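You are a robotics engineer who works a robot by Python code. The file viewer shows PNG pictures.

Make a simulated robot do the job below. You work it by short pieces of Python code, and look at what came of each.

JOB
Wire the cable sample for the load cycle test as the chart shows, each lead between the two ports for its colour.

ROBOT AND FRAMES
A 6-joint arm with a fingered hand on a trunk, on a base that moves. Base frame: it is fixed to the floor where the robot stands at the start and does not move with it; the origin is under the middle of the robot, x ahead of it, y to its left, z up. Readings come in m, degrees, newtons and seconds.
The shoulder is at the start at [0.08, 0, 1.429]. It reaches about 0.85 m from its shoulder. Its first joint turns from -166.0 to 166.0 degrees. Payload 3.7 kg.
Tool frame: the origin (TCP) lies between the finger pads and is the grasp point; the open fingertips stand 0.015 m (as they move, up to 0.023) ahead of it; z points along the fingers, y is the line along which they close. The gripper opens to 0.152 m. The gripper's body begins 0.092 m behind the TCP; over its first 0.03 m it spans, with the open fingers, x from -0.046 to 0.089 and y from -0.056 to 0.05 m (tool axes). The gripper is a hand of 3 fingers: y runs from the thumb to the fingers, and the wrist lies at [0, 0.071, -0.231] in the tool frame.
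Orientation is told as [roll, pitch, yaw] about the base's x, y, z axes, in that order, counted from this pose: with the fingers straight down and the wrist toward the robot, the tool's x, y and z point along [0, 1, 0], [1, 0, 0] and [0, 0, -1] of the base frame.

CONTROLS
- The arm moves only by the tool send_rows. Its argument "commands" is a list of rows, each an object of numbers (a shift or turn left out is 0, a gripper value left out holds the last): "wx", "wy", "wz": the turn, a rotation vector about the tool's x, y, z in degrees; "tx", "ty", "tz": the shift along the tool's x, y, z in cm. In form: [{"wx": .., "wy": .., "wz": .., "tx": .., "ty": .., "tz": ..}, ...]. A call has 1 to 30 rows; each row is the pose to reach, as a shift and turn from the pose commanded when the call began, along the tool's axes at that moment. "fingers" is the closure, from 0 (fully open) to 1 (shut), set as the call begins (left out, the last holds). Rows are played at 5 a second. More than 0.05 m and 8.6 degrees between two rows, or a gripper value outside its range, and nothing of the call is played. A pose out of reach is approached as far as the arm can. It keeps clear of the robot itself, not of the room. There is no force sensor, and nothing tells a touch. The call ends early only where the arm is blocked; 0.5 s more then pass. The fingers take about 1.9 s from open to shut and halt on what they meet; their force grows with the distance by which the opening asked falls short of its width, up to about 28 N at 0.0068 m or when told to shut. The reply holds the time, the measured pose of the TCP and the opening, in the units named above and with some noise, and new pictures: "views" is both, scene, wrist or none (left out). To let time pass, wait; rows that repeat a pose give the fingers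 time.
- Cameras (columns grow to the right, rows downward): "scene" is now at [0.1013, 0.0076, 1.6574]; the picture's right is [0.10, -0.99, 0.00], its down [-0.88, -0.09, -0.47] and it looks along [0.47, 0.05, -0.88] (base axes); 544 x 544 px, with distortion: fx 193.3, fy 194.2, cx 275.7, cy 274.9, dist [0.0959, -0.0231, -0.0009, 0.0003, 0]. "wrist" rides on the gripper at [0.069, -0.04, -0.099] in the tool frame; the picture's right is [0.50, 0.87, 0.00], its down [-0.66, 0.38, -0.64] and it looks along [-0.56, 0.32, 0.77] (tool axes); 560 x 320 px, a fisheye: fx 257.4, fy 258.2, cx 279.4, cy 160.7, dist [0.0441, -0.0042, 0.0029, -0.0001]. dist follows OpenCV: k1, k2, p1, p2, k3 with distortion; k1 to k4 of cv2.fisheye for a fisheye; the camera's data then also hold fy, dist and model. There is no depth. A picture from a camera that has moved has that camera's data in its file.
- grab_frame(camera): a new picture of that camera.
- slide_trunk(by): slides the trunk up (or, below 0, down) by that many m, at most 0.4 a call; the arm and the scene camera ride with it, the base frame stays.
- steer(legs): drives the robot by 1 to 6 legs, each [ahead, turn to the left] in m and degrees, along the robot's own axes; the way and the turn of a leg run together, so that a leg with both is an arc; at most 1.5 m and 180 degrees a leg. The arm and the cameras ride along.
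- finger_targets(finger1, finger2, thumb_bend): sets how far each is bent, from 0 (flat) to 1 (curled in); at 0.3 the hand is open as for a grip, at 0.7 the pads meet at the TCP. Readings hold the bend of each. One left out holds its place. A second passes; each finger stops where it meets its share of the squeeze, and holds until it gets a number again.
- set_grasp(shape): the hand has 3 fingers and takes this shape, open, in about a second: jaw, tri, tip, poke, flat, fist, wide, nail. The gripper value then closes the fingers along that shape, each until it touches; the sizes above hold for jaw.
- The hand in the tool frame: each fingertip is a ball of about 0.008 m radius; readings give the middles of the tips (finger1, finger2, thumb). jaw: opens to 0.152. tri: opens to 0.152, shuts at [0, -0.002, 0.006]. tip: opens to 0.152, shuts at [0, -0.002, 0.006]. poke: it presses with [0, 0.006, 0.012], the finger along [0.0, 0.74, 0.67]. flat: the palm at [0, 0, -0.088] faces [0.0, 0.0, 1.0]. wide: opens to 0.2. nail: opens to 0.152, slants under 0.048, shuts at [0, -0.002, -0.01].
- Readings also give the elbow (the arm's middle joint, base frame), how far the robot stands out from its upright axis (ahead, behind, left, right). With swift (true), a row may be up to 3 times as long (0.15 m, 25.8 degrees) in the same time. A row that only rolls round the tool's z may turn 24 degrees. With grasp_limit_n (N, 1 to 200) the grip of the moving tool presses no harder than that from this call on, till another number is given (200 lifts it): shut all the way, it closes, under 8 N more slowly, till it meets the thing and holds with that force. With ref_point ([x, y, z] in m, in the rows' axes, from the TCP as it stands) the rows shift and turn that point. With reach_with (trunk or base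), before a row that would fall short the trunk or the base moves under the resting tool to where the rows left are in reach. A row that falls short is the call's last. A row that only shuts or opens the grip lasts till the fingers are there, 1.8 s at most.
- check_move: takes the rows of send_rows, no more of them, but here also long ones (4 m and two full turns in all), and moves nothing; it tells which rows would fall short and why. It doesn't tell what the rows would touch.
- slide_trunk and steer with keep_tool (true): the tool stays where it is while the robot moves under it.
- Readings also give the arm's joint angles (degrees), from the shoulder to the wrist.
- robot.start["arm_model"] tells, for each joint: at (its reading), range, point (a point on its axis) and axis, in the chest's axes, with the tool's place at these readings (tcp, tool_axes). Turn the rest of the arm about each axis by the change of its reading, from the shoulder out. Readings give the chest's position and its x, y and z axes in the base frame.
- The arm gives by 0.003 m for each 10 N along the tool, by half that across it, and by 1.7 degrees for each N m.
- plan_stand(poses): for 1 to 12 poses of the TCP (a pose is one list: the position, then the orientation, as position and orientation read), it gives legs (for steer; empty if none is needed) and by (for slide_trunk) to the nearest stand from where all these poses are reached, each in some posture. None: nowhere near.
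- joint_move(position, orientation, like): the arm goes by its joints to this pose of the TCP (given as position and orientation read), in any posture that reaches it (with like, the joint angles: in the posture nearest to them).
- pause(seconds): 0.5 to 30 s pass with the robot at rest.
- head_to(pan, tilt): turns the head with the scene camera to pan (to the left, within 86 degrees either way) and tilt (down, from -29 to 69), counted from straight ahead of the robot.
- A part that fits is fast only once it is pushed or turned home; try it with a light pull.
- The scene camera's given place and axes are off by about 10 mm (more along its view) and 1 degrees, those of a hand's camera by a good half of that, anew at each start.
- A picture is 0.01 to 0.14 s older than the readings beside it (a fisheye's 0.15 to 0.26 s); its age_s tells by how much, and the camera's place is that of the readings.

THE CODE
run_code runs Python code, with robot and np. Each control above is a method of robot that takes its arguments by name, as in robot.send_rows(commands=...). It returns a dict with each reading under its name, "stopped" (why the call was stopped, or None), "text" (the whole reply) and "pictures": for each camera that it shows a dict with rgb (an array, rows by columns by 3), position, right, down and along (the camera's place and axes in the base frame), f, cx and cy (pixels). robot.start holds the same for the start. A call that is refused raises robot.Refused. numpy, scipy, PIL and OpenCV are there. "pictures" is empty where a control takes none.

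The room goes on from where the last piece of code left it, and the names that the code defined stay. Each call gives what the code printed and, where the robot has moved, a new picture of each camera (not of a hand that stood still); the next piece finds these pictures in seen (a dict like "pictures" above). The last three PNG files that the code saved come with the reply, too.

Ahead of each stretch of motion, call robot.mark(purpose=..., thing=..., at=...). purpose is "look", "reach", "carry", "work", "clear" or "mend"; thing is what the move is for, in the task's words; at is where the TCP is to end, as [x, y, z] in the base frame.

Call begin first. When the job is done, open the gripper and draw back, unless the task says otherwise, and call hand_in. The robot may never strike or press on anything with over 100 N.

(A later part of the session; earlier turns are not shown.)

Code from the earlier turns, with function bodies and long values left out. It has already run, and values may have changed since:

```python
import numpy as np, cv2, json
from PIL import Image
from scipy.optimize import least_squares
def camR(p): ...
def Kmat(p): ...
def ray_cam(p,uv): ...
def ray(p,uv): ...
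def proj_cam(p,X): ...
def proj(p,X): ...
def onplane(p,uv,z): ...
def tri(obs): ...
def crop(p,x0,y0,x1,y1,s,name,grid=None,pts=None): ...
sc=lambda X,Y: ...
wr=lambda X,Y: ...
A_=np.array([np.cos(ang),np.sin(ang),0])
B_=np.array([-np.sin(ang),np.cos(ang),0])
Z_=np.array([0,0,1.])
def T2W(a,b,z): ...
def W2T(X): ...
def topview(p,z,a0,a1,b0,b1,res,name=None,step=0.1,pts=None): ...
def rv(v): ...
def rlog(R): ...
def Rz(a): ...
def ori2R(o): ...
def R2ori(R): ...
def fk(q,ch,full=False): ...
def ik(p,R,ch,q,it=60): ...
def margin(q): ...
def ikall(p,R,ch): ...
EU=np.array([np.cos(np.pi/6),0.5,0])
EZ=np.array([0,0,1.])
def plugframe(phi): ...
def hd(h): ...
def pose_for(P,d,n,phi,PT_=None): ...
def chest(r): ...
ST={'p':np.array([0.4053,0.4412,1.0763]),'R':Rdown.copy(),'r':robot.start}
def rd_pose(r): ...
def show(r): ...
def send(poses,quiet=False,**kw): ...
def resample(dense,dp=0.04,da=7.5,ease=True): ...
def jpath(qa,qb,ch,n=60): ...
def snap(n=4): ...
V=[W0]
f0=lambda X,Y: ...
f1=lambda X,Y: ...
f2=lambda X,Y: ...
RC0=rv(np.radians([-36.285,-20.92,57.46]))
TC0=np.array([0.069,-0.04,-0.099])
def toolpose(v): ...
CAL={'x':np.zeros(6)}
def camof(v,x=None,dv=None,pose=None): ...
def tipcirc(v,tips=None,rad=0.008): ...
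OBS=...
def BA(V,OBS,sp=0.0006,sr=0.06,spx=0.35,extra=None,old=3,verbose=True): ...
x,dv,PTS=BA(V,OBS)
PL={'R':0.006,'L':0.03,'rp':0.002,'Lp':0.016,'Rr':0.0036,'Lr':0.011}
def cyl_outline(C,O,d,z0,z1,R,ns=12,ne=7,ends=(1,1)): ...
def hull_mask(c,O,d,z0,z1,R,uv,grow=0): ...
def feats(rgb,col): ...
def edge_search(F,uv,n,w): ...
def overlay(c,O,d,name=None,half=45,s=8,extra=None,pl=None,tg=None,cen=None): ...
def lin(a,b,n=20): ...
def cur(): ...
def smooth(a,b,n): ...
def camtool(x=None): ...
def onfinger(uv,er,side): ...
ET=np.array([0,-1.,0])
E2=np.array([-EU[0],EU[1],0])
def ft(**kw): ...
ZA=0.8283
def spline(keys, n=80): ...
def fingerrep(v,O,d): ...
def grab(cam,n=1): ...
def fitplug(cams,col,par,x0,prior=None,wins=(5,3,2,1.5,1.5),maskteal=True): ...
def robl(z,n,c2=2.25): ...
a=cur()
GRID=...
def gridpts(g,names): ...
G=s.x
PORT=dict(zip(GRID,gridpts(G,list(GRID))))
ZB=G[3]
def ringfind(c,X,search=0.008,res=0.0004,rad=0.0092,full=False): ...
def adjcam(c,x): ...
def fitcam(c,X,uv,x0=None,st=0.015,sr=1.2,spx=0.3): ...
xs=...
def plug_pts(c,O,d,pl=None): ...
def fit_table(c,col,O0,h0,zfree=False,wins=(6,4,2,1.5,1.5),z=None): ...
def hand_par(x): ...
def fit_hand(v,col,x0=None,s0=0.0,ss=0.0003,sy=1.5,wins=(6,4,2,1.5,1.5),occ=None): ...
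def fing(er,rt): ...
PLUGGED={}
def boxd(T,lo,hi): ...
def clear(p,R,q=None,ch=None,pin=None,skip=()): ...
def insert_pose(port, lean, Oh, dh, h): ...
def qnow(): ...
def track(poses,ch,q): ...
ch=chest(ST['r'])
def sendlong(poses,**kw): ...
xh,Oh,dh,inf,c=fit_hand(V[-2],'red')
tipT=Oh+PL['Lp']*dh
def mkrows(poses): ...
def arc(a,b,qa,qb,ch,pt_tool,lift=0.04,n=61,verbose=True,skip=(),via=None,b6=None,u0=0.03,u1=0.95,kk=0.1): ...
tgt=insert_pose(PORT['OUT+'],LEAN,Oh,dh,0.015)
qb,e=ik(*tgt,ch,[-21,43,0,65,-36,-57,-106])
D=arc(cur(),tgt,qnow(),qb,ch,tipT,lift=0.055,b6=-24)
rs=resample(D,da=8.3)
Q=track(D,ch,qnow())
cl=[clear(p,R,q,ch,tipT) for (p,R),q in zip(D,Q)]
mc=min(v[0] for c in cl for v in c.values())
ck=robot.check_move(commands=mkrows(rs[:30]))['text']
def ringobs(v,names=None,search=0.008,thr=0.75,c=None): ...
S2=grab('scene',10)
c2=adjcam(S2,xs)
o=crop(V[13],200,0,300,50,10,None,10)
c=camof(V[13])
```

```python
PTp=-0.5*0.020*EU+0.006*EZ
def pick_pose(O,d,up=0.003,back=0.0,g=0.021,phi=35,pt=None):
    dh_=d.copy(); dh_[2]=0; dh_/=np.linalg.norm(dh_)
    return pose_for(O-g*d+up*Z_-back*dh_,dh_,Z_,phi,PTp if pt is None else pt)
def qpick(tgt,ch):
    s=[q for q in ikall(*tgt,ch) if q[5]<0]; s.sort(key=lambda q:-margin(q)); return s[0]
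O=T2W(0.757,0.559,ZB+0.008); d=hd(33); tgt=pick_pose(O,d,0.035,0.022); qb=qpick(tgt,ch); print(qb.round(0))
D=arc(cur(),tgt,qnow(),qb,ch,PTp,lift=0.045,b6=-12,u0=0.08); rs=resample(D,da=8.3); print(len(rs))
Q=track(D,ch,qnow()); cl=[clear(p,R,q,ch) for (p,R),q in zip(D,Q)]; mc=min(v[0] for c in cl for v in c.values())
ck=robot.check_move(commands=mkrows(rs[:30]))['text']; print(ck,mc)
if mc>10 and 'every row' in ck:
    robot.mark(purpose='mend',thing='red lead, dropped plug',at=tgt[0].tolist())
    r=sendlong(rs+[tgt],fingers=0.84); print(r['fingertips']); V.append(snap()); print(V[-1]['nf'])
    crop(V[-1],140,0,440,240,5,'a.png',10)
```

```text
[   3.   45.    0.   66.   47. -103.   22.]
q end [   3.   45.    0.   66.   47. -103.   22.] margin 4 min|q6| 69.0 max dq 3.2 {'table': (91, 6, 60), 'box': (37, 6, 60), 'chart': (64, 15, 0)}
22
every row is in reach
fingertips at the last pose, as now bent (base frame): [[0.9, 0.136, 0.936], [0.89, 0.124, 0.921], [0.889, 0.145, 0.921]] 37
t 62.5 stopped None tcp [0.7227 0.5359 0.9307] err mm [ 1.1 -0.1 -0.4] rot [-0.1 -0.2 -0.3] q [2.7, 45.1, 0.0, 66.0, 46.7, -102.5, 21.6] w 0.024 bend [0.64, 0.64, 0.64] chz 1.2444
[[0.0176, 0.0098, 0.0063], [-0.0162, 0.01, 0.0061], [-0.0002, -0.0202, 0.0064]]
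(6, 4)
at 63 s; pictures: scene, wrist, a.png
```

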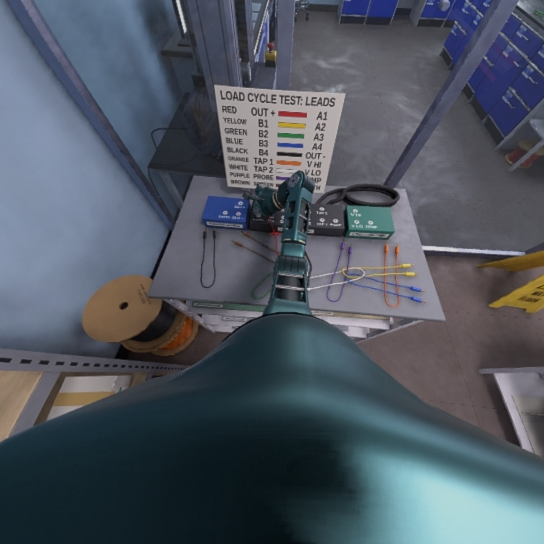

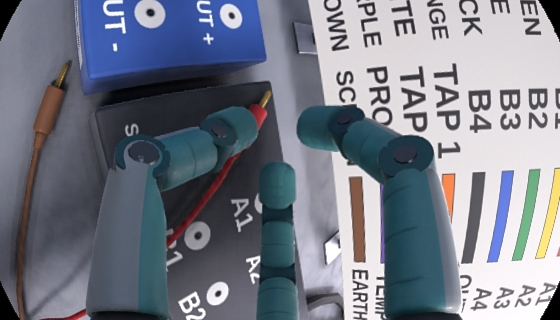

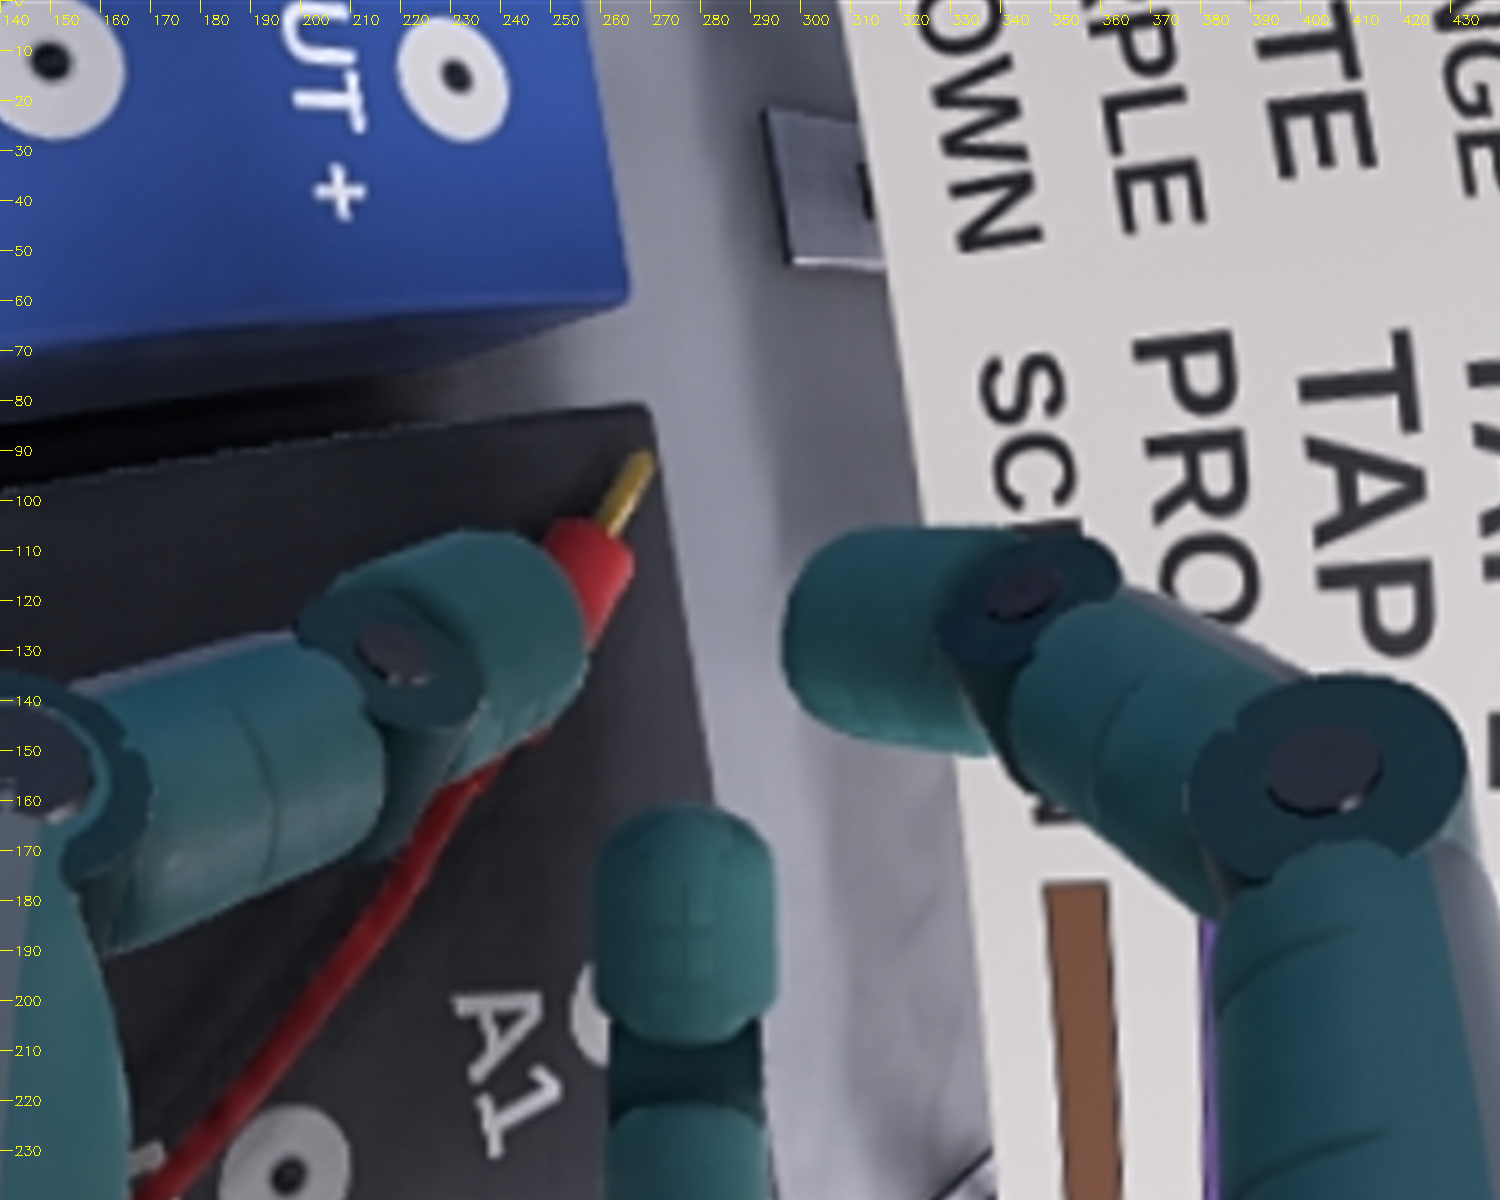

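```python
def holefind(c,X,res=0.00015):
    # dark hole centre on the port plane
    n=int(0.0055/res); g=np.arange(-n,n+1)*res; Bg,Ag=np.meshgrid(g,g)
    uv=proj(c,X+Ag.reshape(-1,1)*A_+Bg.reshape(-1,1)*B_); gray=c['rgb'].astype(np.float32).mean(2)
    o=cv2.remap(gray,uv[:,0].reshape(Ag.shape).astype(np.float32),uv[:,1].reshape(Ag.shape).astype(np.float32),cv2.INTER_CUBIC); m=np.hypot(Ag,Bg)<0.0055
    hi=np.percentile(o[m],75); lo=o[m].min(); w=np.clip((hi-o)/(hi-lo+1e-6)-0.3,0,0.4)*m
    return X+(w*Ag).sum()/w.sum()*A_+(w*Bg).sum()/w.sum()*B_,hi-lo,(w>0.2).sum()*res*res
def ringfind2(c,X,search=0.008): return ringfind(c,X,search,res=0.0003,rad=0.0098)
RO={}
for i in(3,4,5,13,14):
    c=camof(V[i]); RO[i]={}
    for k in GRID:
        Xc=(PORT[k]-c['position'])@camR(c); uv=proj(c,PORT[k])[0]
        if Xc[2]<0.02 or not(12<uv[0]<548 and 10<uv[1]<310): continue
        Y,s_=ringfind2(c,PORT[k])
        if s_>0.85:
            RO[i][k]=proj(c,Y)[0]
            if i>5: H,ct_,ar=holefind(c,Y); print(i,k,(W2T(Y-PORT[k])*1000).round(1),round(float(s_),2),'hole',(W2T(H-PORT[k])*1000).round(1),round(float(ct_)),round(2*np.sqrt(ar/np.pi)*1000,1))
def BA2(RO,extraobs=(),sp=0.0006,sr=0.07,spx=0.3):
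    vi=sorted(set(RO)|{o[0] for o in extraobs}); nv=len(vi); TP={i:toolpose(V[i]) for i in vi}; names=sorted({o[1] for o in extraobs})
    def res(z):
        x=z[:6]; g=z[6:10]*[1,1,100,1]; dv=z[10:10+6*nv].reshape(nv,6); X=dict(zip(names,z[10+6*nv:].reshape(-1,3))); Rm=rv(x[3:])@RC0; r=[]
        for j,i in enumerate(vi):
            p,R=TP[i]; p=p+dv[j,:3]; R=rv(dv[j,3:])@R; ks=list(RO.get(i,{})); P=list(gridpts(g,ks)) if ks else []; uv=[RO[i][k] for k in ks]
            for o in extraobs:
                if o[0]==i: P.append(X[o[1]]); uv.append(o[2])
            if P: r.append(((proj_cam(V[i],(np.array(P)-p-R@(TC0+x[:3]))@(R@Rm))-np.array(uv))/spx).ravel())
        return np.concatenate(r+[x[:3]/0.0035,x[3:]/np.radians(0.5),(dv[:,:3]/sp).ravel(),(dv[:,3:]/np.radians(sr)).ravel()])
    s=least_squares(res,np.r_[CAL['x'],G/[1,1,100,1],np.zeros(6*nv),np.ravel([PTS[k] for k in names])],x_scale=0.001,loss='soft_l1',f_scale=2.5); z=s.x; sd=np.sqrt(np.diag(np.linalg.inv(s.jac.T@s.jac)))
    print('rms',np.sqrt(np.mean(s.fun[:-6-6*nv]**2))*spx,'t',z[:3]*1000,sd[:3]*1000,'r',np.degrees(z[3:6]),np.degrees(sd[3:6]),'G',z[6:10]*[1,1,100,1])
    dv=z[10:10+6*nv].reshape(nv,6); print(np.c_[vi,dv[:,:3]*1000,np.degrees(dv[:,3:])].round(2))
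    return z[:6],z[6:10]*[1,1,100,1],dict(zip(vi,dv)),dict(zip(names,z[10+6*nv:].reshape(-1,3)))
EX=[o for o in OBS if o[0]>=3 and o[1] not in GRID]
x_,G_,DV,P_=BA2(RO,EX); print({k:W2T(X).round(4).tolist() for k,X in P_.items()})
```

```text
13 OUT- [-0.7  1.3  0. ] 0.96 hole [-0.6  1.8  0. ] 192 5.1
13 OUT+ [0.2 1.4 0. ] 0.95 hole [0.4 1.9 0. ] 165 5.1
14 B1 [-0.4 -4.9  0. ] 0.94 hole [-0.2 -4.7  0. ] 118 5.2
14 B2 [-0.2 -5.3  0. ] 0.93 hole [ 0.  -5.4  0. ] 197 5.1
14 OUT+ [-1.  -4.2  0. ] 0.96 hole [-0.6 -4.   0. ] 182 5.0
rms 0.10293460674604736 t [0.4998 0.2915 4.01  ] [0.6332 0.692  1.3564] r [-0.2112 -0.1113 -0.2347] [0.2033 0.1448 0.1591] G [0.6963 0.4877 0.7753 0.873 ]
[[ 3.   -0.5   0.14  0.38 -0.01 -0.   -0.03]
 [ 4.    0.2  -0.7  -1.09  0.02  0.01  0.03]
 [ 5.   -0.15  0.66 -0.07 -0.01  0.01  0.02]
 [13.   -0.04 -0.21  0.04 -0.01 -0.01  0.01]
 [14.    0.5   0.11  0.57  0.02 -0.02 -0.03]]
{'brown1': [0.6116, 0.6118, 0.8242], 'chart': [0.8347, 0.2739, 0.8896], 'green1': [0.5796, 0.3654, 0.826], 'green2': [0.5546, 0.3343, 0.8264], 'orange1': [0.6453, 0.004, 0.825], 'orange2': [0.6414, -0.0389, 0.8246], 'purple1': [0.6424, 0.1772, 0.8261], 'purple2': [0.6248, 0.1479, 0.825], 'red1': [0.6032, 0.4965, 0.8263], 'red2': [0.602, 0.4601, 0.8264], 'white1': [0.4277, 0.3775, 0.8233], 'white2': [0.3895, 0.3657, 0.8254]}
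at 63 s; pictures: none, as the robot has not moved
```

```python
CAL['x']=x_; G=G_; PORT=dict(zip(GRID,gridpts(G,list(GRID)))); ZB=G[3]; PTS.update(P_); ZA=0.8258; ZT=ZA-0.006
for i,O0,h0 in((8,T2W(0.585,0.468,ZA),-25.9),(9,T2W(0.587,0.504,ZA),-22),(10,T2W(0.587,0.504,ZA),-22),(11,T2W(0.589,0.500,ZA),-22)):
    c=camof(V[i]); Oa,ha,inf=fit_table(c,'red',O0,h0); print(i,W2T(Oa),round(ha,1),inf['n'],round(inf['rms'],2)); fingerrep(V[i],Oa,hd(ha))
    Oa,ha,inf=fit_table(c,'red',O0,h0,zfree=True); print('   zfree',W2T(Oa),round(inf['rms'],2))
o1=crop(V[5],60,30,500,290,3.5,None,20,np.vstack([tipcirc(V[5],[[0.073,0.042,0.006],[-0.073,0.042,0.006],[0,-0.0843,0.006]],r_) for r_ in(0.008,0.0105)]))
o2=crop(V[13],200,95,354,205,10,None,10,np.vstack([tipcirc(V[13],[0.0124*e+0.006*EZ for e in(EU,E2,ET)],r_) for r_ in(0.008,0.0105)]))
Image.fromarray(o1).save('a.png'); Image.fromarray(o2).save('b.png')
```

```text
8 [0.5856 0.4684 0.8258] -25.0 43 0.35
dev cam [-0.5  0.3  3. ] fk [0.5 0.4 1.8] [('f1', [-1.4, 29.2, -15.1]), ('f2', [-20.6, 9.7, -26.9]), ('th', [16.1, 10.0, -26.3])]
   zfree [0.5859 0.4679 0.8253] 0.38
9 [0.5878 0.5045 0.8258] -22.5 41 0.45
dev cam [-1.1 -1.8 -0.5] fk [-1.1 -0.1  0.6] [('f1', [-4.0, 23.8, -14.8]), ('f2', [-21.9, 5.1, -28.1]), ('th', [12.6, 6.1, -27.0])]
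   zfree [0.5878 0.5044 0.8256] 0.44
10 [0.5886 0.504  0.8258] -22.3 38 0.46
dev cam [-1.9 -1.4  1. ] fk [-3.5 -1.7 -1.3] [('f1', [-2.7, 23.8, -15.6]), ('f2', [-19.2, 5.0, -28.7]), ('th', [14.9, 5.5, -28.0])]
   zfree [0.5874 0.506  0.8279] 0.42
11 [0.5891 0.5013 0.8258] -22.7 32 0.47
dev cam [-1.7 -1.5 -0.4] fk [-0.7 -0.9 -0.1] [('f1', [-0.5, 22.4, -16.8]), ('f2', [-11.4, 5.6, -27.3]), ('th', [9.0, 7.6, -27.5])]
   zfree [0.5913 0.4973 0.8218] 0.2
at 63 s; pictures: a.png, b.png
```

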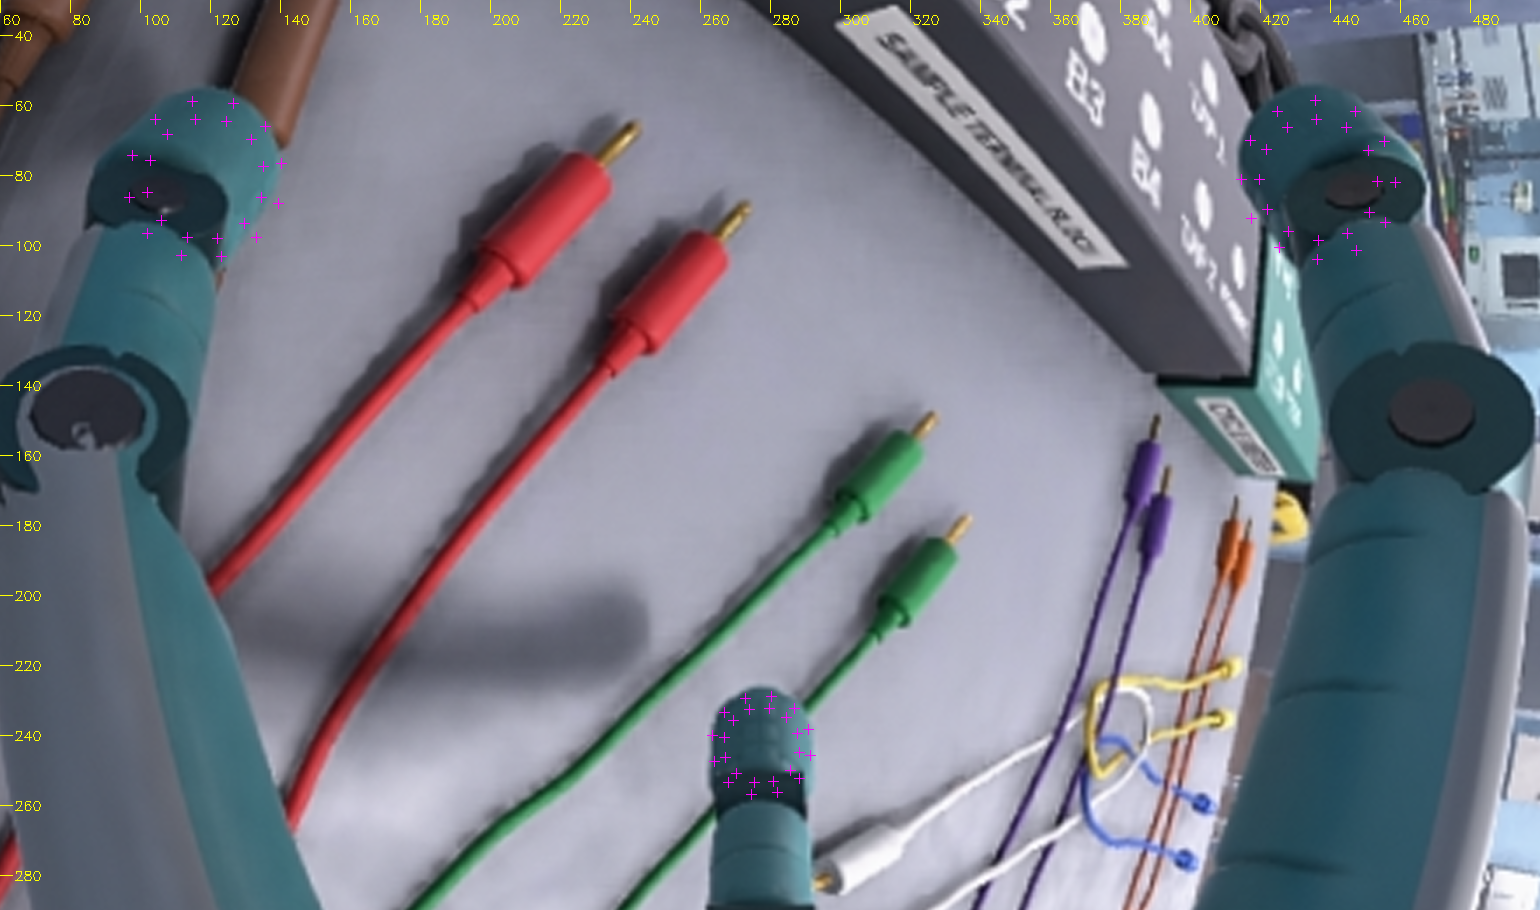

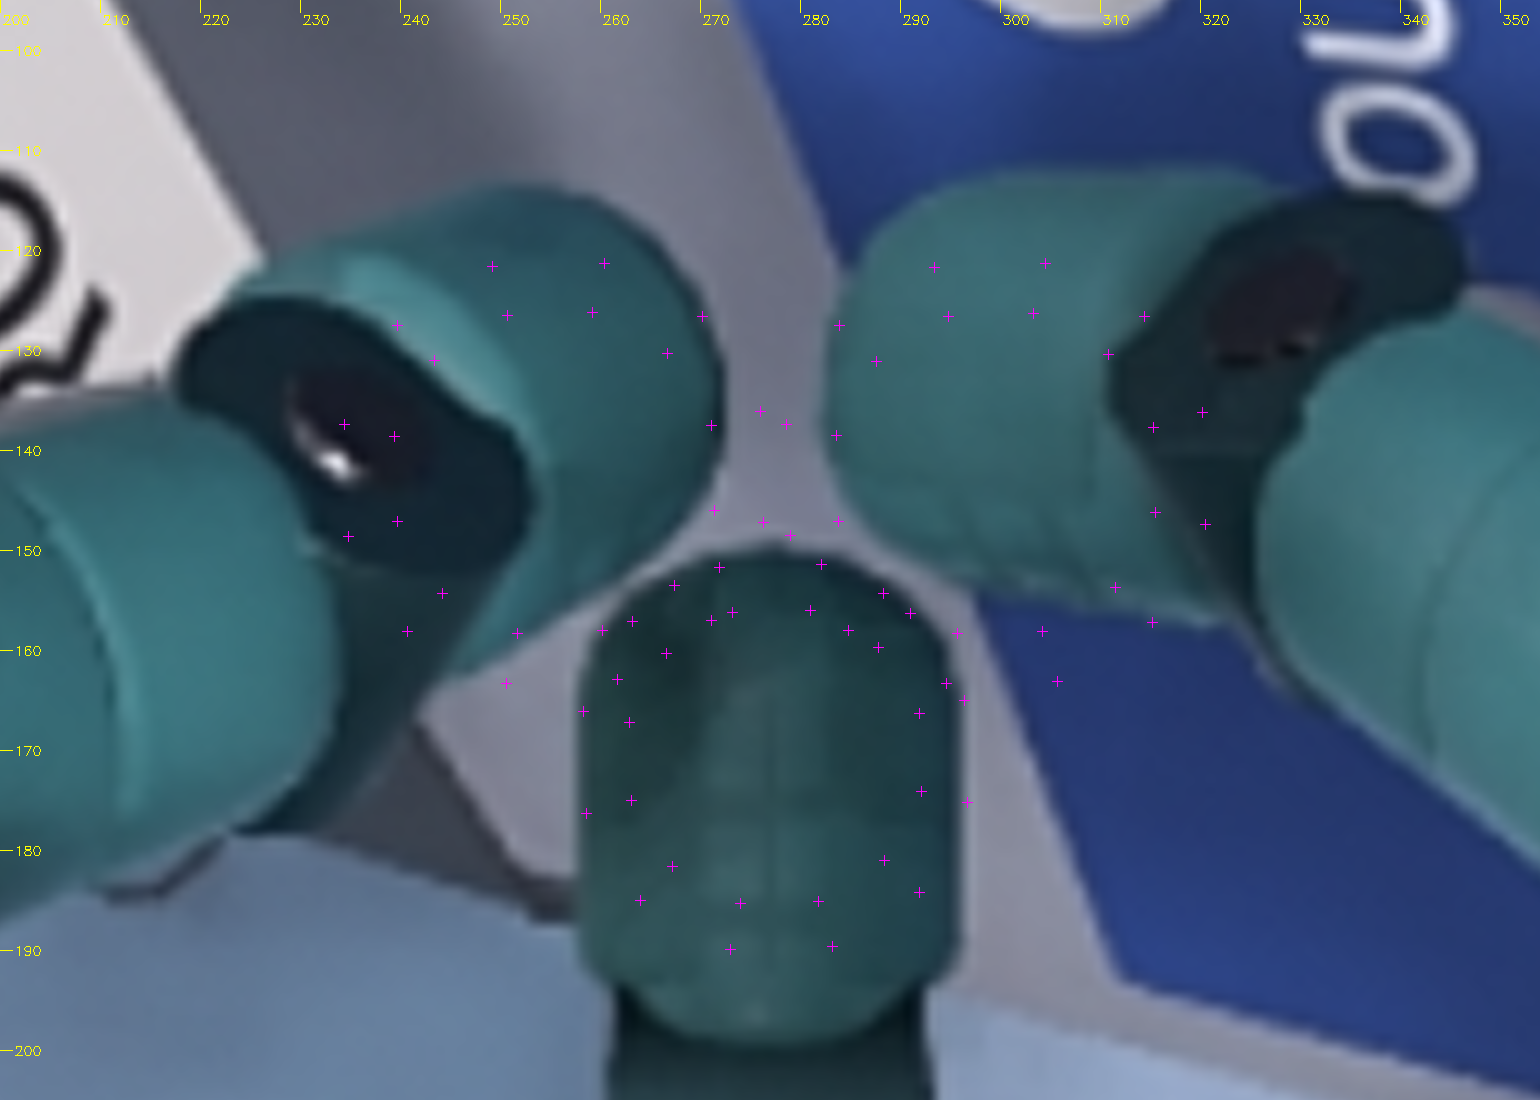

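```python
def dirv(h,el): return hd(h)*np.cos(np.radians(el))+Z_*np.sin(np.radians(el))
def fit_free(cams,col,O0,h0,el0=0,sz=0.01,sel=15,wins=(6,4,2,1.5,1.5)):
    par=lambda x:(T2W(x[0],x[1],x[2]),dirv(x[3]*1000,x[4]*1000),PL); t=W2T(O0)
    x,inf=fitplug(cams,col,par,[*t,h0/1000,el0/1000],prior=lambda x:np.array([(x[0]-t[0])/0.01,(x[1]-t[1])/0.01,(x[2]-t[2])/sz,(x[3]*1000-h0)/15,(x[4]*1000-el0)/sel]),wins=wins)
    O,d,_=par(x); print('fit',W2T(O),'h,el',(x[3:]*1000).round(1),'sd',(inf['sd']*1000).round(1),inf['n'],round(inf['rms'],2)); return O,d,inf
c13=camof(V[13],dv=DV[13]); c14=camof(V[14],dv=DV[14])
X,e=tri([(c13,np.array([243.3,7.2])),(c14,np.array([268.5,92.5]))]); print(W2T(X),e,X[2]-ZB)
O,d,inf=fit_free([c13,c14],'red',X-0.0165*hd(35),35)
Image.fromarray(np.hstack([overlay(c14,O,d,tg=inf['tg'][1]),overlay(c13,O,d,tg=inf['tg'][0],cen=(250,20))])).save('a.png')
```

```text
[0.7734 0.5689 0.8791] [array([ 0.1, -0.1]), array([ 0.1, -0. ])] 0.006111041277862661
fit [0.7609 0.5575 0.8803] h,el [42.7 -4. ] sd [0.8 0.1 0.9 0.9 1. ] 41 0.36
at 63 s; pictures: a.png
```

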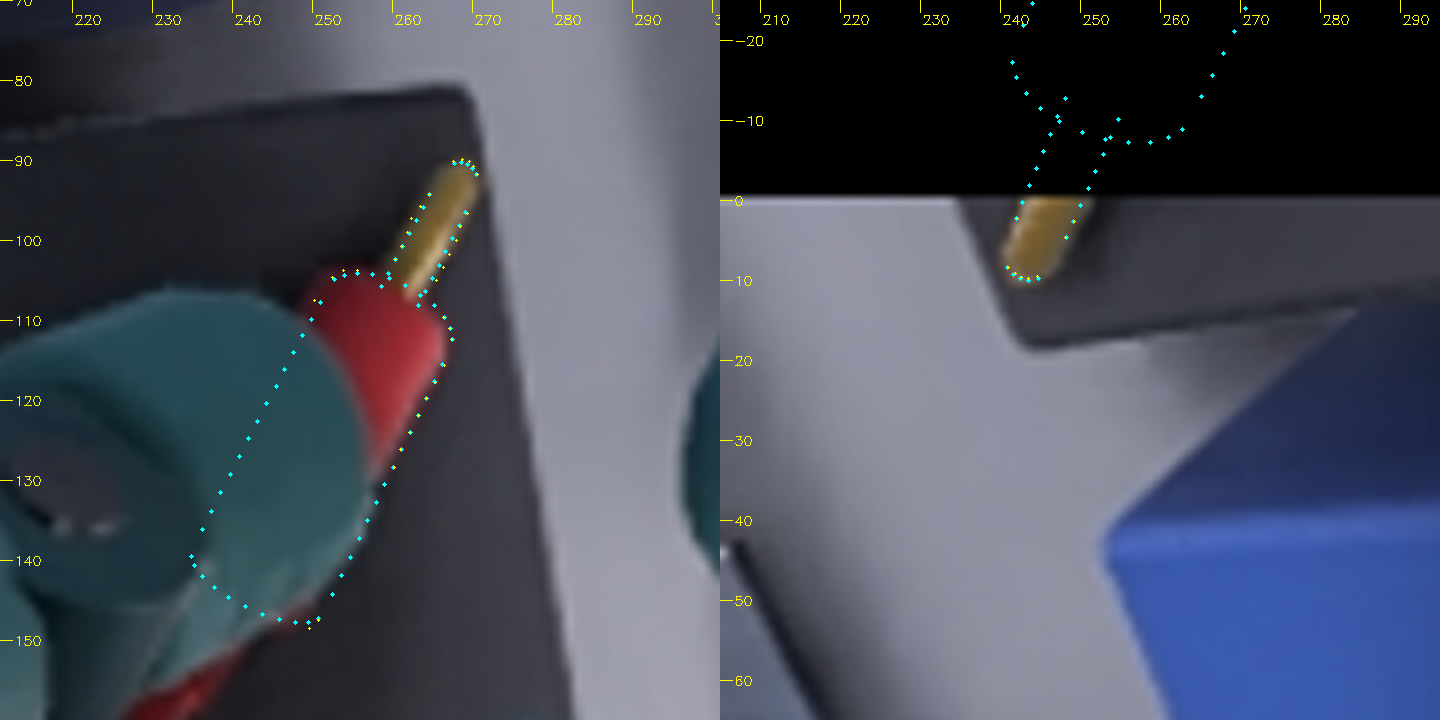

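```python
def viscam(v,verbose=True,search=0.006,thr=0.85,sp=0.002,sr=0.15):
    # tool pose corrected by the ports in view
    c=camof(v); ob={}
    for k in GRID:
        Xc=(PORT[k]-c['position'])@camR(c); uv=proj(c,PORT[k])[0]
        if k in PLUGGED or Xc[2]<0.02 or not(12<uv[0]<548 and 10<uv[1]<310): continue
        Y,s_=ringfind2(c,PORT[k],search)
        if s_>thr: ob[k]=proj(c,Y)[0]
    if not ob: print('no ports seen'); return c,np.zeros(6),ob
    X=np.array([PORT[k] for k in ob]); uv=np.array(list(ob.values()))
    s=least_squares(lambda z:np.r_[((proj(camof(v,dv=z),X)-uv)/0.3).ravel(),z[:3]/sp,z[3:]/np.radians(sr)],np.zeros(6),x_scale=0.001,loss='soft_l1',f_scale=2.5)
    if verbose: print('ports',list(ob),'dv',(W2T(s.x[:3])*1000).round(1),np.degrees(s.x[3:]).round(2),'res',np.abs(s.fun[:-6]).max().round(2)*0.3,'actual-cmd',(W2T(toolpose(v)[0]+s.x[:3]-v['cmd'][0])*1000).round(1))
    return camof(v,dv=s.x),s.x,ob
def fingerrep(v,O,d,dv=None):
    p,R=toolpose(v)
    if dv is not None: p=p+dv[:3]; R=rv(dv[3:])@R
    Fr=np.array([np.cross(Z_,d),Z_,d]); print([(nm,(Fr@(p+R@np.array(t)-O)*1000).round(1).tolist()) for nm,t in zip(('f1','f2','th'),v['r']['fingertips'])])
c,dv_,ob=viscam(V[14]); O,h,inf=fit_table(c,'red',O,42,z=ZB+0.0055); print(W2T(O),h); d=hd(h)
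tgt=pick_pose(O,d,0.005); print(qpick(tgt,ch).round(0))
robot.mark(purpose='mend',thing='red lead, dropped plug',at=tgt[0].tolist())
a=cur(); rs=resample(spline([a,(tgt[0]+0.014*Z_,tgt[1]),tgt]),dp=0.011)
r=send(rs+[tgt]); print(r['fingertips']); V.append(snap()); c,dv_,ob=viscam(V[-1]); O_,h_,inf=fit_table(c,'red',O,h); print(W2T(O_),h_); fingerrep(V[-1],O_,hd(h_),dv_)
crop(V[-1],170,70,370,230,7,'a.png',10,plug_pts(c,O_,hd(h_))[0])
```

```text
ports ['B1', 'B2', 'OUT-', 'OUT+'] dv [0.3 0.5 0.8] [ 0.04 -0.01 -0.05] res 0.23399999999999999 actual-cmd [ 1.  -1.5 -0.4]
[0.7627 0.5575 0.8785] 45.37775931182745
Traceback (most recent call last):
  File "code41", line 20, in <module>
    tgt=pick_pose(O,d,0.005); print(qpick(tgt,ch).round(0))
                                    ~~~~~^^^^^^^^
  File "code37", line 7, in qpick
    s=[q for q in ikall(*tgt,ch) if q[5]<0]; s.sort(key=lambda q:-margin(q)); return s[0]
                                                                                     ~^^^
IndexError: list index out of range
at 63 s; pictures: none, as the robot has not moved
```

```python
for hh in(33,36,39,42,45):
    tgt=pick_pose(O,hd(hh),0.005); q,e=ik(*tgt,ch,qnow(),200); print(hh,q.round(0),e)
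print(W2T(ch[0]))
```

```text
33 [  2.  50.   0.  49.  45. -93.  13.] 6.81972288298066e-07
36 [  2.  52.   0.  44.  45. -94.   9.] 3.7664011876236414e-06
39 [  3.  56.   0.  37.  45. -94.   4.] 2.1644932726498e-07
42 [  3.  61.   0.  26.  45. -92.  -3.] 5.066368738205374e-07
45 [  4.  58.   0.  33.  44. -98.  -2.] 0.00605430049469601
[0.0109 0.419  1.2444]
at 63 s; pictures: none, as the robot has not moved
```

```python
def pick_pose(O,d,up=0.003,back=0.0,g=0.021,phi=35,pt=None,h=None,side=0.0):
    dh_=d.copy() if h is None else hd(h); dh_[2]=0; dh_/=np.linalg.norm(dh_)
    return pose_for(O-g*d+up*Z_-back*dh_+side*np.cross(Z_,dh_),dh_,Z_,phi,PTp if pt is None else pt)
d=hd(44); tgt=pick_pose(O,d,0.005,h=39,g=0.020); tgt=(tgt[0]-T2W(0.0005,-0.0008,0),tgt[1])
robot.mark(purpose='mend',thing='red lead, dropped plug',at=tgt[0].tolist())
a=cur(); rs=resample(spline([a,(tgt[0]+0.014*Z_,tgt[1]),tgt]),dp=0.011)
r=send(rs+[tgt]); print(r['fingertips']); V.append(snap()); c,dv_,ob=viscam(V[-1]); O_,h_,inf=fit_table(c,'red',O,h); print(W2T(O_),h_); fingerrep(V[-1],O_,hd(h_),dv_)
crop(V[-1],170,70,370,230,7,'a.png',10,plug_pts(c,O_,hd(h_))[0])
```

```text
t 64.1 stopped None tcp [0.7465 0.5464 0.8953] err mm [-1.9  1.5  0.2] rot [ 0.3 -0.3 -0. ] q [2.8, 55.6, 0.0, 36.6, 45.7, -93.6, 3.5] w 0.0242 bend [0.64, 0.64, 0.64] chz 1.2446
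[[0.0176, 0.0098, 0.0063], [-0.0162, 0.01, 0.0061], [-0.0002, -0.0202, 0.0064]]
ports ['B1'] dv [-0.1 -1.4  0.9] [-0.01  0.01  0.01] res 0.018 actual-cmd [-1.2 -1.9  3.2]
[0.7627 0.5577 0.8785] 45.25022147937487
[('f1', [-0.9, 32.8, -4.7]), ('f2', [-16.0, 8.9, -23.2]), ('th', [17.9, 7.7, -19.9])]
at 64 s; pictures: scene, wrist, a.png
```

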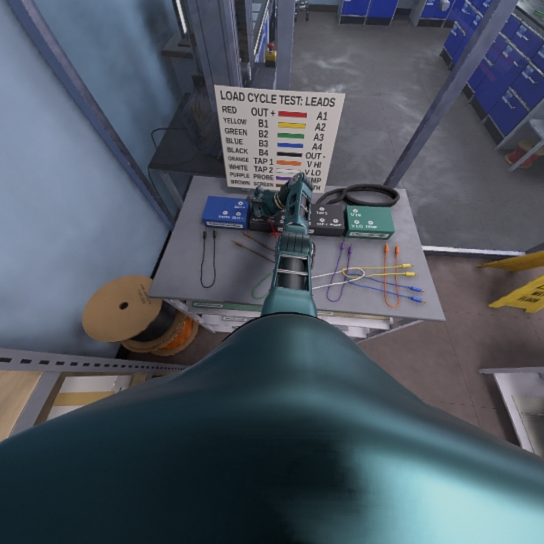

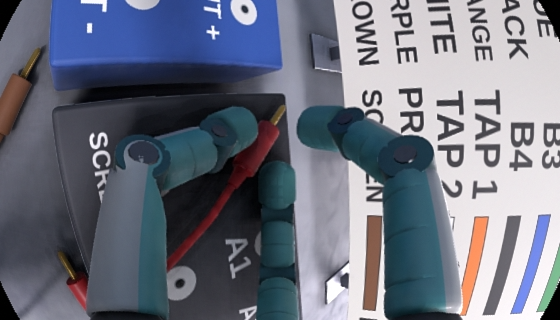

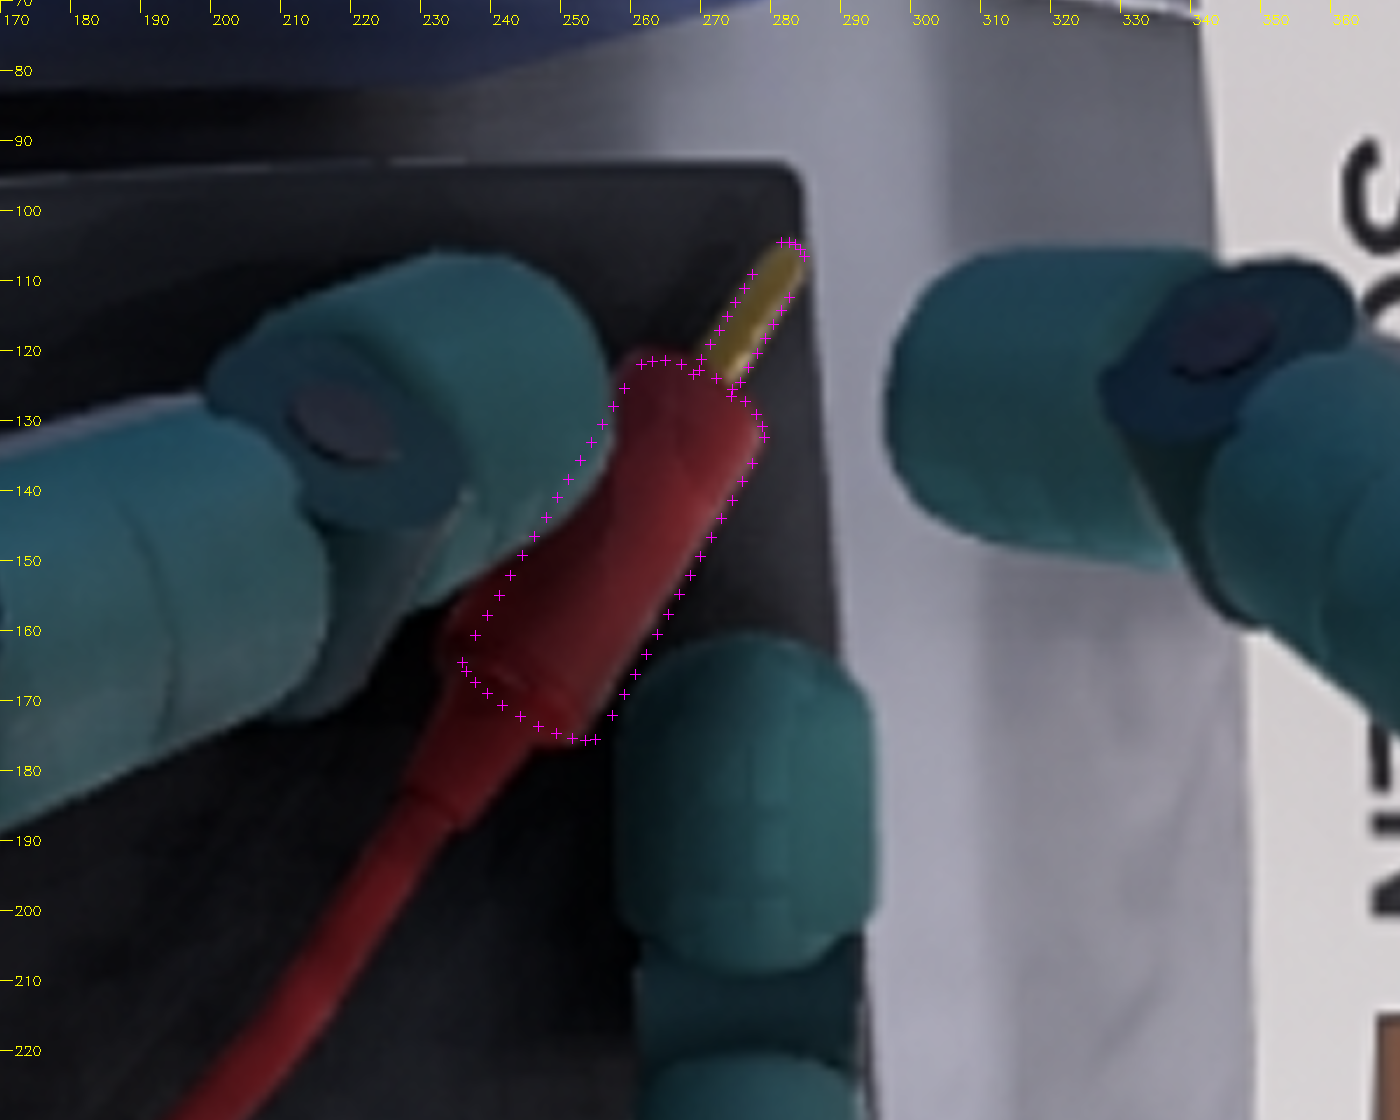

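```python
v=V[-1]; ims=[]
for h0 in(38,42):
    O_,d_,inf=fit_free([c],'red',T2W(0.762,0.5578,0.8785),h0,wins=(6,5,4,3,2,1.5),sz=0.005,sel=5); ims.append(overlay(c,O_,d_,tg=inf['tg'][0])); fingerrep(v,O_,d_,dv_)
Image.fromarray((255*(np.hstack(ims)/255.)**0.6).astype(np.uint8)).save('a.png')
print(W2T(toolpose(v)[0]),W2T(fk(v['r']['joint angles'],chest(v['r']))[0]),W2T(v['r']['position']),W2T(v['cmd'][0]))
print(viscam(v,thr=0.5)[2].keys())
```

```text
fit [0.7576 0.5585 0.8829] h,el [39.7 -3.1] sd [0.5 0.1 0.6 0.5 0.6] 43 0.19
[('f1', [-5.3, 28.5, -2.8]), ('f2', [-22.1, 4.5, -18.4]), ('th', [12.1, 3.4, -18.3])]
fit [0.7545 0.5582 0.8867] h,el [39.6 -6.1] sd [0.7 0.1 0.7 0.6 0.8] 41 0.32
[('f1', [-7.0, 24.6, -1.3]), ('f2', [-23.7, 0.7, -15.6]), ('th', [10.3, -0.5, -15.5])]
[0.7473 0.5444 0.8974] [0.7484 0.5451 0.8967] [0.7465 0.5464 0.8953] [0.7485 0.545  0.8951]
ports ['B1', 'OUT+'] dv [-0.2 -1.3  0.9] [-0.03  0.04  0.08] res 0.069 actual-cmd [-1.3 -1.8  3.1]
dict_keys(['B1', 'OUT+'])
at 64 s; pictures: a.png
```

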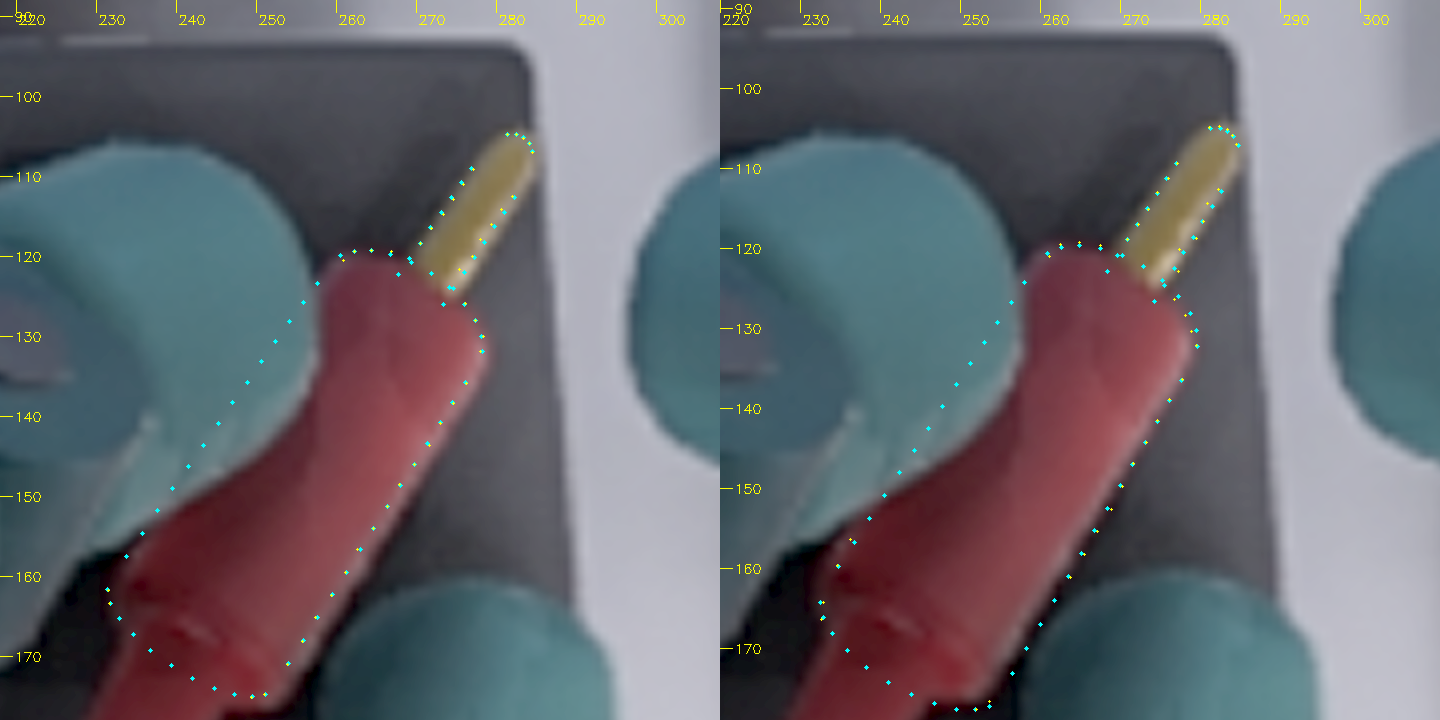

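```python
def flow(v1,v2,pts,half=9):
    g=[cv2.cvtColor(v['rgb'],cv2.COLOR_RGB2GRAY) for v in(v1,v2)]; p0=np.array(pts,np.float32).reshape(-1,1,2)
    p1,st,er=cv2.calcOpticalFlowPyrLK(g[0],g[1],p0,None,winSize=(2*half+1,2*half+1),maxLevel=2); return p1.reshape(-1,2),st.ravel(),er.ravel()
def relmove(v1,v2,uv,X):
    uv2,st,er=flow(v1,v2,uv); c=camof(v1); X=np.array(X)
    s=least_squares(lambda z:np.r_[((proj(camof(v1,dv=z),X)-uv2)/0.2).ravel(),z[3:]/np.radians(0.3)],np.zeros(6),x_scale=0.001,loss='soft_l1')
    print('moved',(W2T(s.x[:3])*1000).round(2),np.degrees(W2T(s.x[3:])).round(2),'res',(np.abs(s.fun[:-3]).max()*0.2).round(2),'cmd',(W2T(v2['cmd'][0]-v1['cmd'][0])*1000).round(2)); return s.x
a=cur(); tgt=(a[0]-0.005*Z_,a[1])
robot.mark(purpose='mend',thing='red lead, dropped plug',at=tgt[0].tolist())
r=send(smooth(a,tgt,2)+[tgt]); print(r['fingertips']); V.append(snap())
uv=[(178,284),(282,108),(236,252),(98,145),(207,25),(243,10),(90,20),(55,98),(283,95)]; X=onplane(camof(V[-2]),uv,ZB); X[1]=onplane(camof(V[-2]),uv[1],ZB+0.006)
relmove(V[-2],V[-1],uv,X)
print('fingers',flow(V[-2],V[-1],[(223,131),(143,153),(277,170),(345,118)])[0]-[(223,131),(143,153),(277,170),(345,118)])
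Image.fromarray((255*(np.hstack([crop(v,200,85,330,220,6,None,10) for v in V[-2:]])/255.)**0.7).astype(np.uint8)).save('a.png')
```

```text
t 65.1 stopped None tcp [0.7486 0.5445 0.895 ] err mm [ 0.1 -0.5  4.9] rot [ 0.2 -0.4  0.1] q [2.8, 56.3, 0.0, 34.8, 45.5, -92.9, 2.6] w 0.0255 bend [0.64, 0.64, 0.63] chz 1.2438
[[0.0176, 0.0098, 0.0063], [-0.0162, 0.01, 0.0061], [-0.0001, -0.0191, 0.0048]]
moved [ 0.12  0.7  -1.46] [-0.04 -0.36  0.24] res 0.24 cmd [ 0.  0. -5.]
fingers [[ 2.1383  1.5099]
 [ 1.2189  0.2037]
 [ 0.3673  0.138 ]
 [ 0.0939 -0.017 ]]
at 65 s; pictures: scene, wrist, a.png
```

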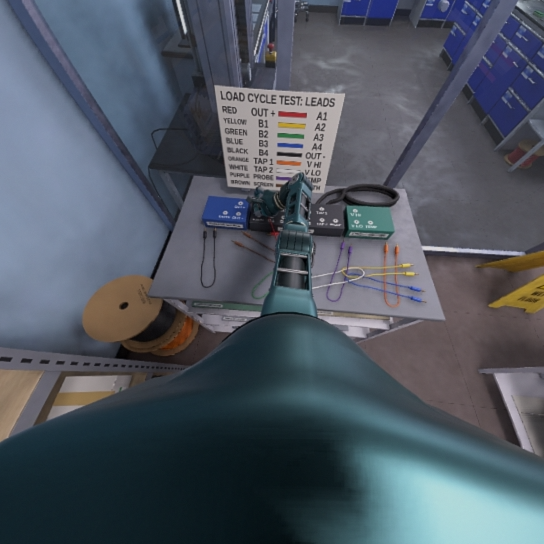

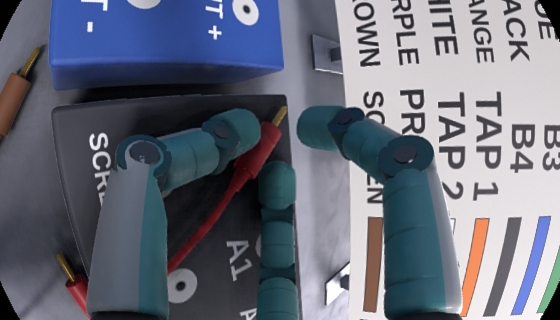

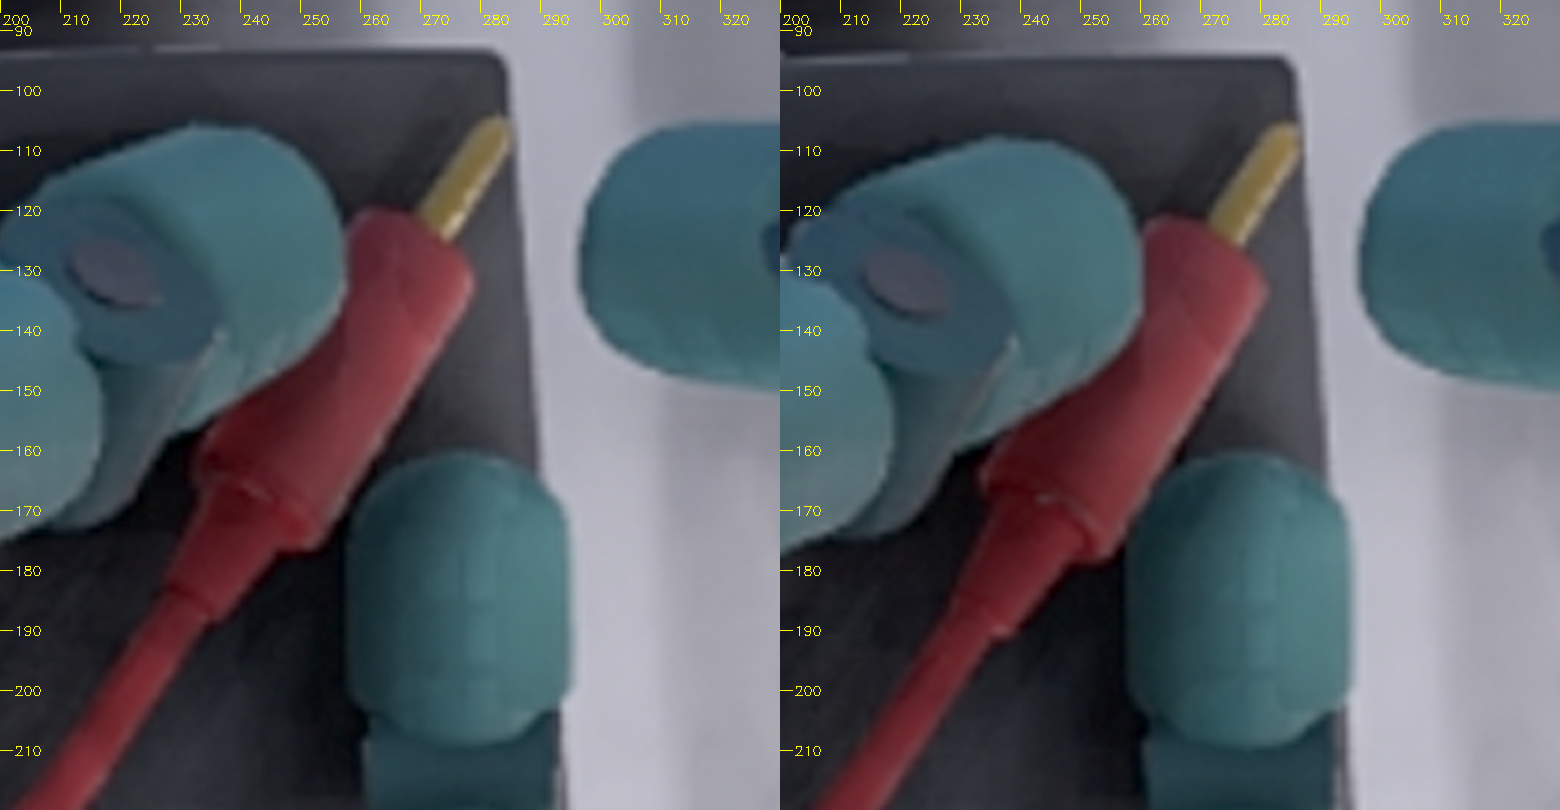

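```python
robot.mark(purpose='mend',thing='red lead, dropped plug',at=ST['p'].tolist())
r=ft(finger2=0.672,thumb_bend=0.672); print(r['fingertips']); V.append(snap())
uv=[(180,286),(237,254),(98,147),(207,26),(243,11),(90,21),(55,99),(284,96)]; X=onplane(camof(V[-2]),uv,ZB); relmove(V[-2],V[-1],uv,X)
Image.fromarray((255*(np.hstack([crop(v,215,90,315,210,8,None,10) for v in V[-2:]])/255.)**0.7).astype(np.uint8)).save('a.png')
```

```text
t 66.3 stopped None tcp [0.748  0.5456 0.8948] err mm [-0.5  0.7  4.7] rot [-0.1 -0.6  0.2] q [2.8, 56.2, 0.0, 34.9, 45.3, -93.0, 2.5] w 0.0134 bend [0.64, 0.66, 0.7] chz 1.2438
tips r,z [(0.0201, 0.0063), (0.0171, 0.0057), (0.0107, 0.0077)]
[[0.0176, 0.0098, 0.0063], [-0.0155, 0.0072, 0.0057], [-0.0005, -0.0107, 0.0077]]
moved [-0.04 -0.63 -0.67] [-0.14 -0.01  0.01] res 0.59 cmd [0. 0. 0.]
at 66 s; pictures: scene, wrist, a.png
```

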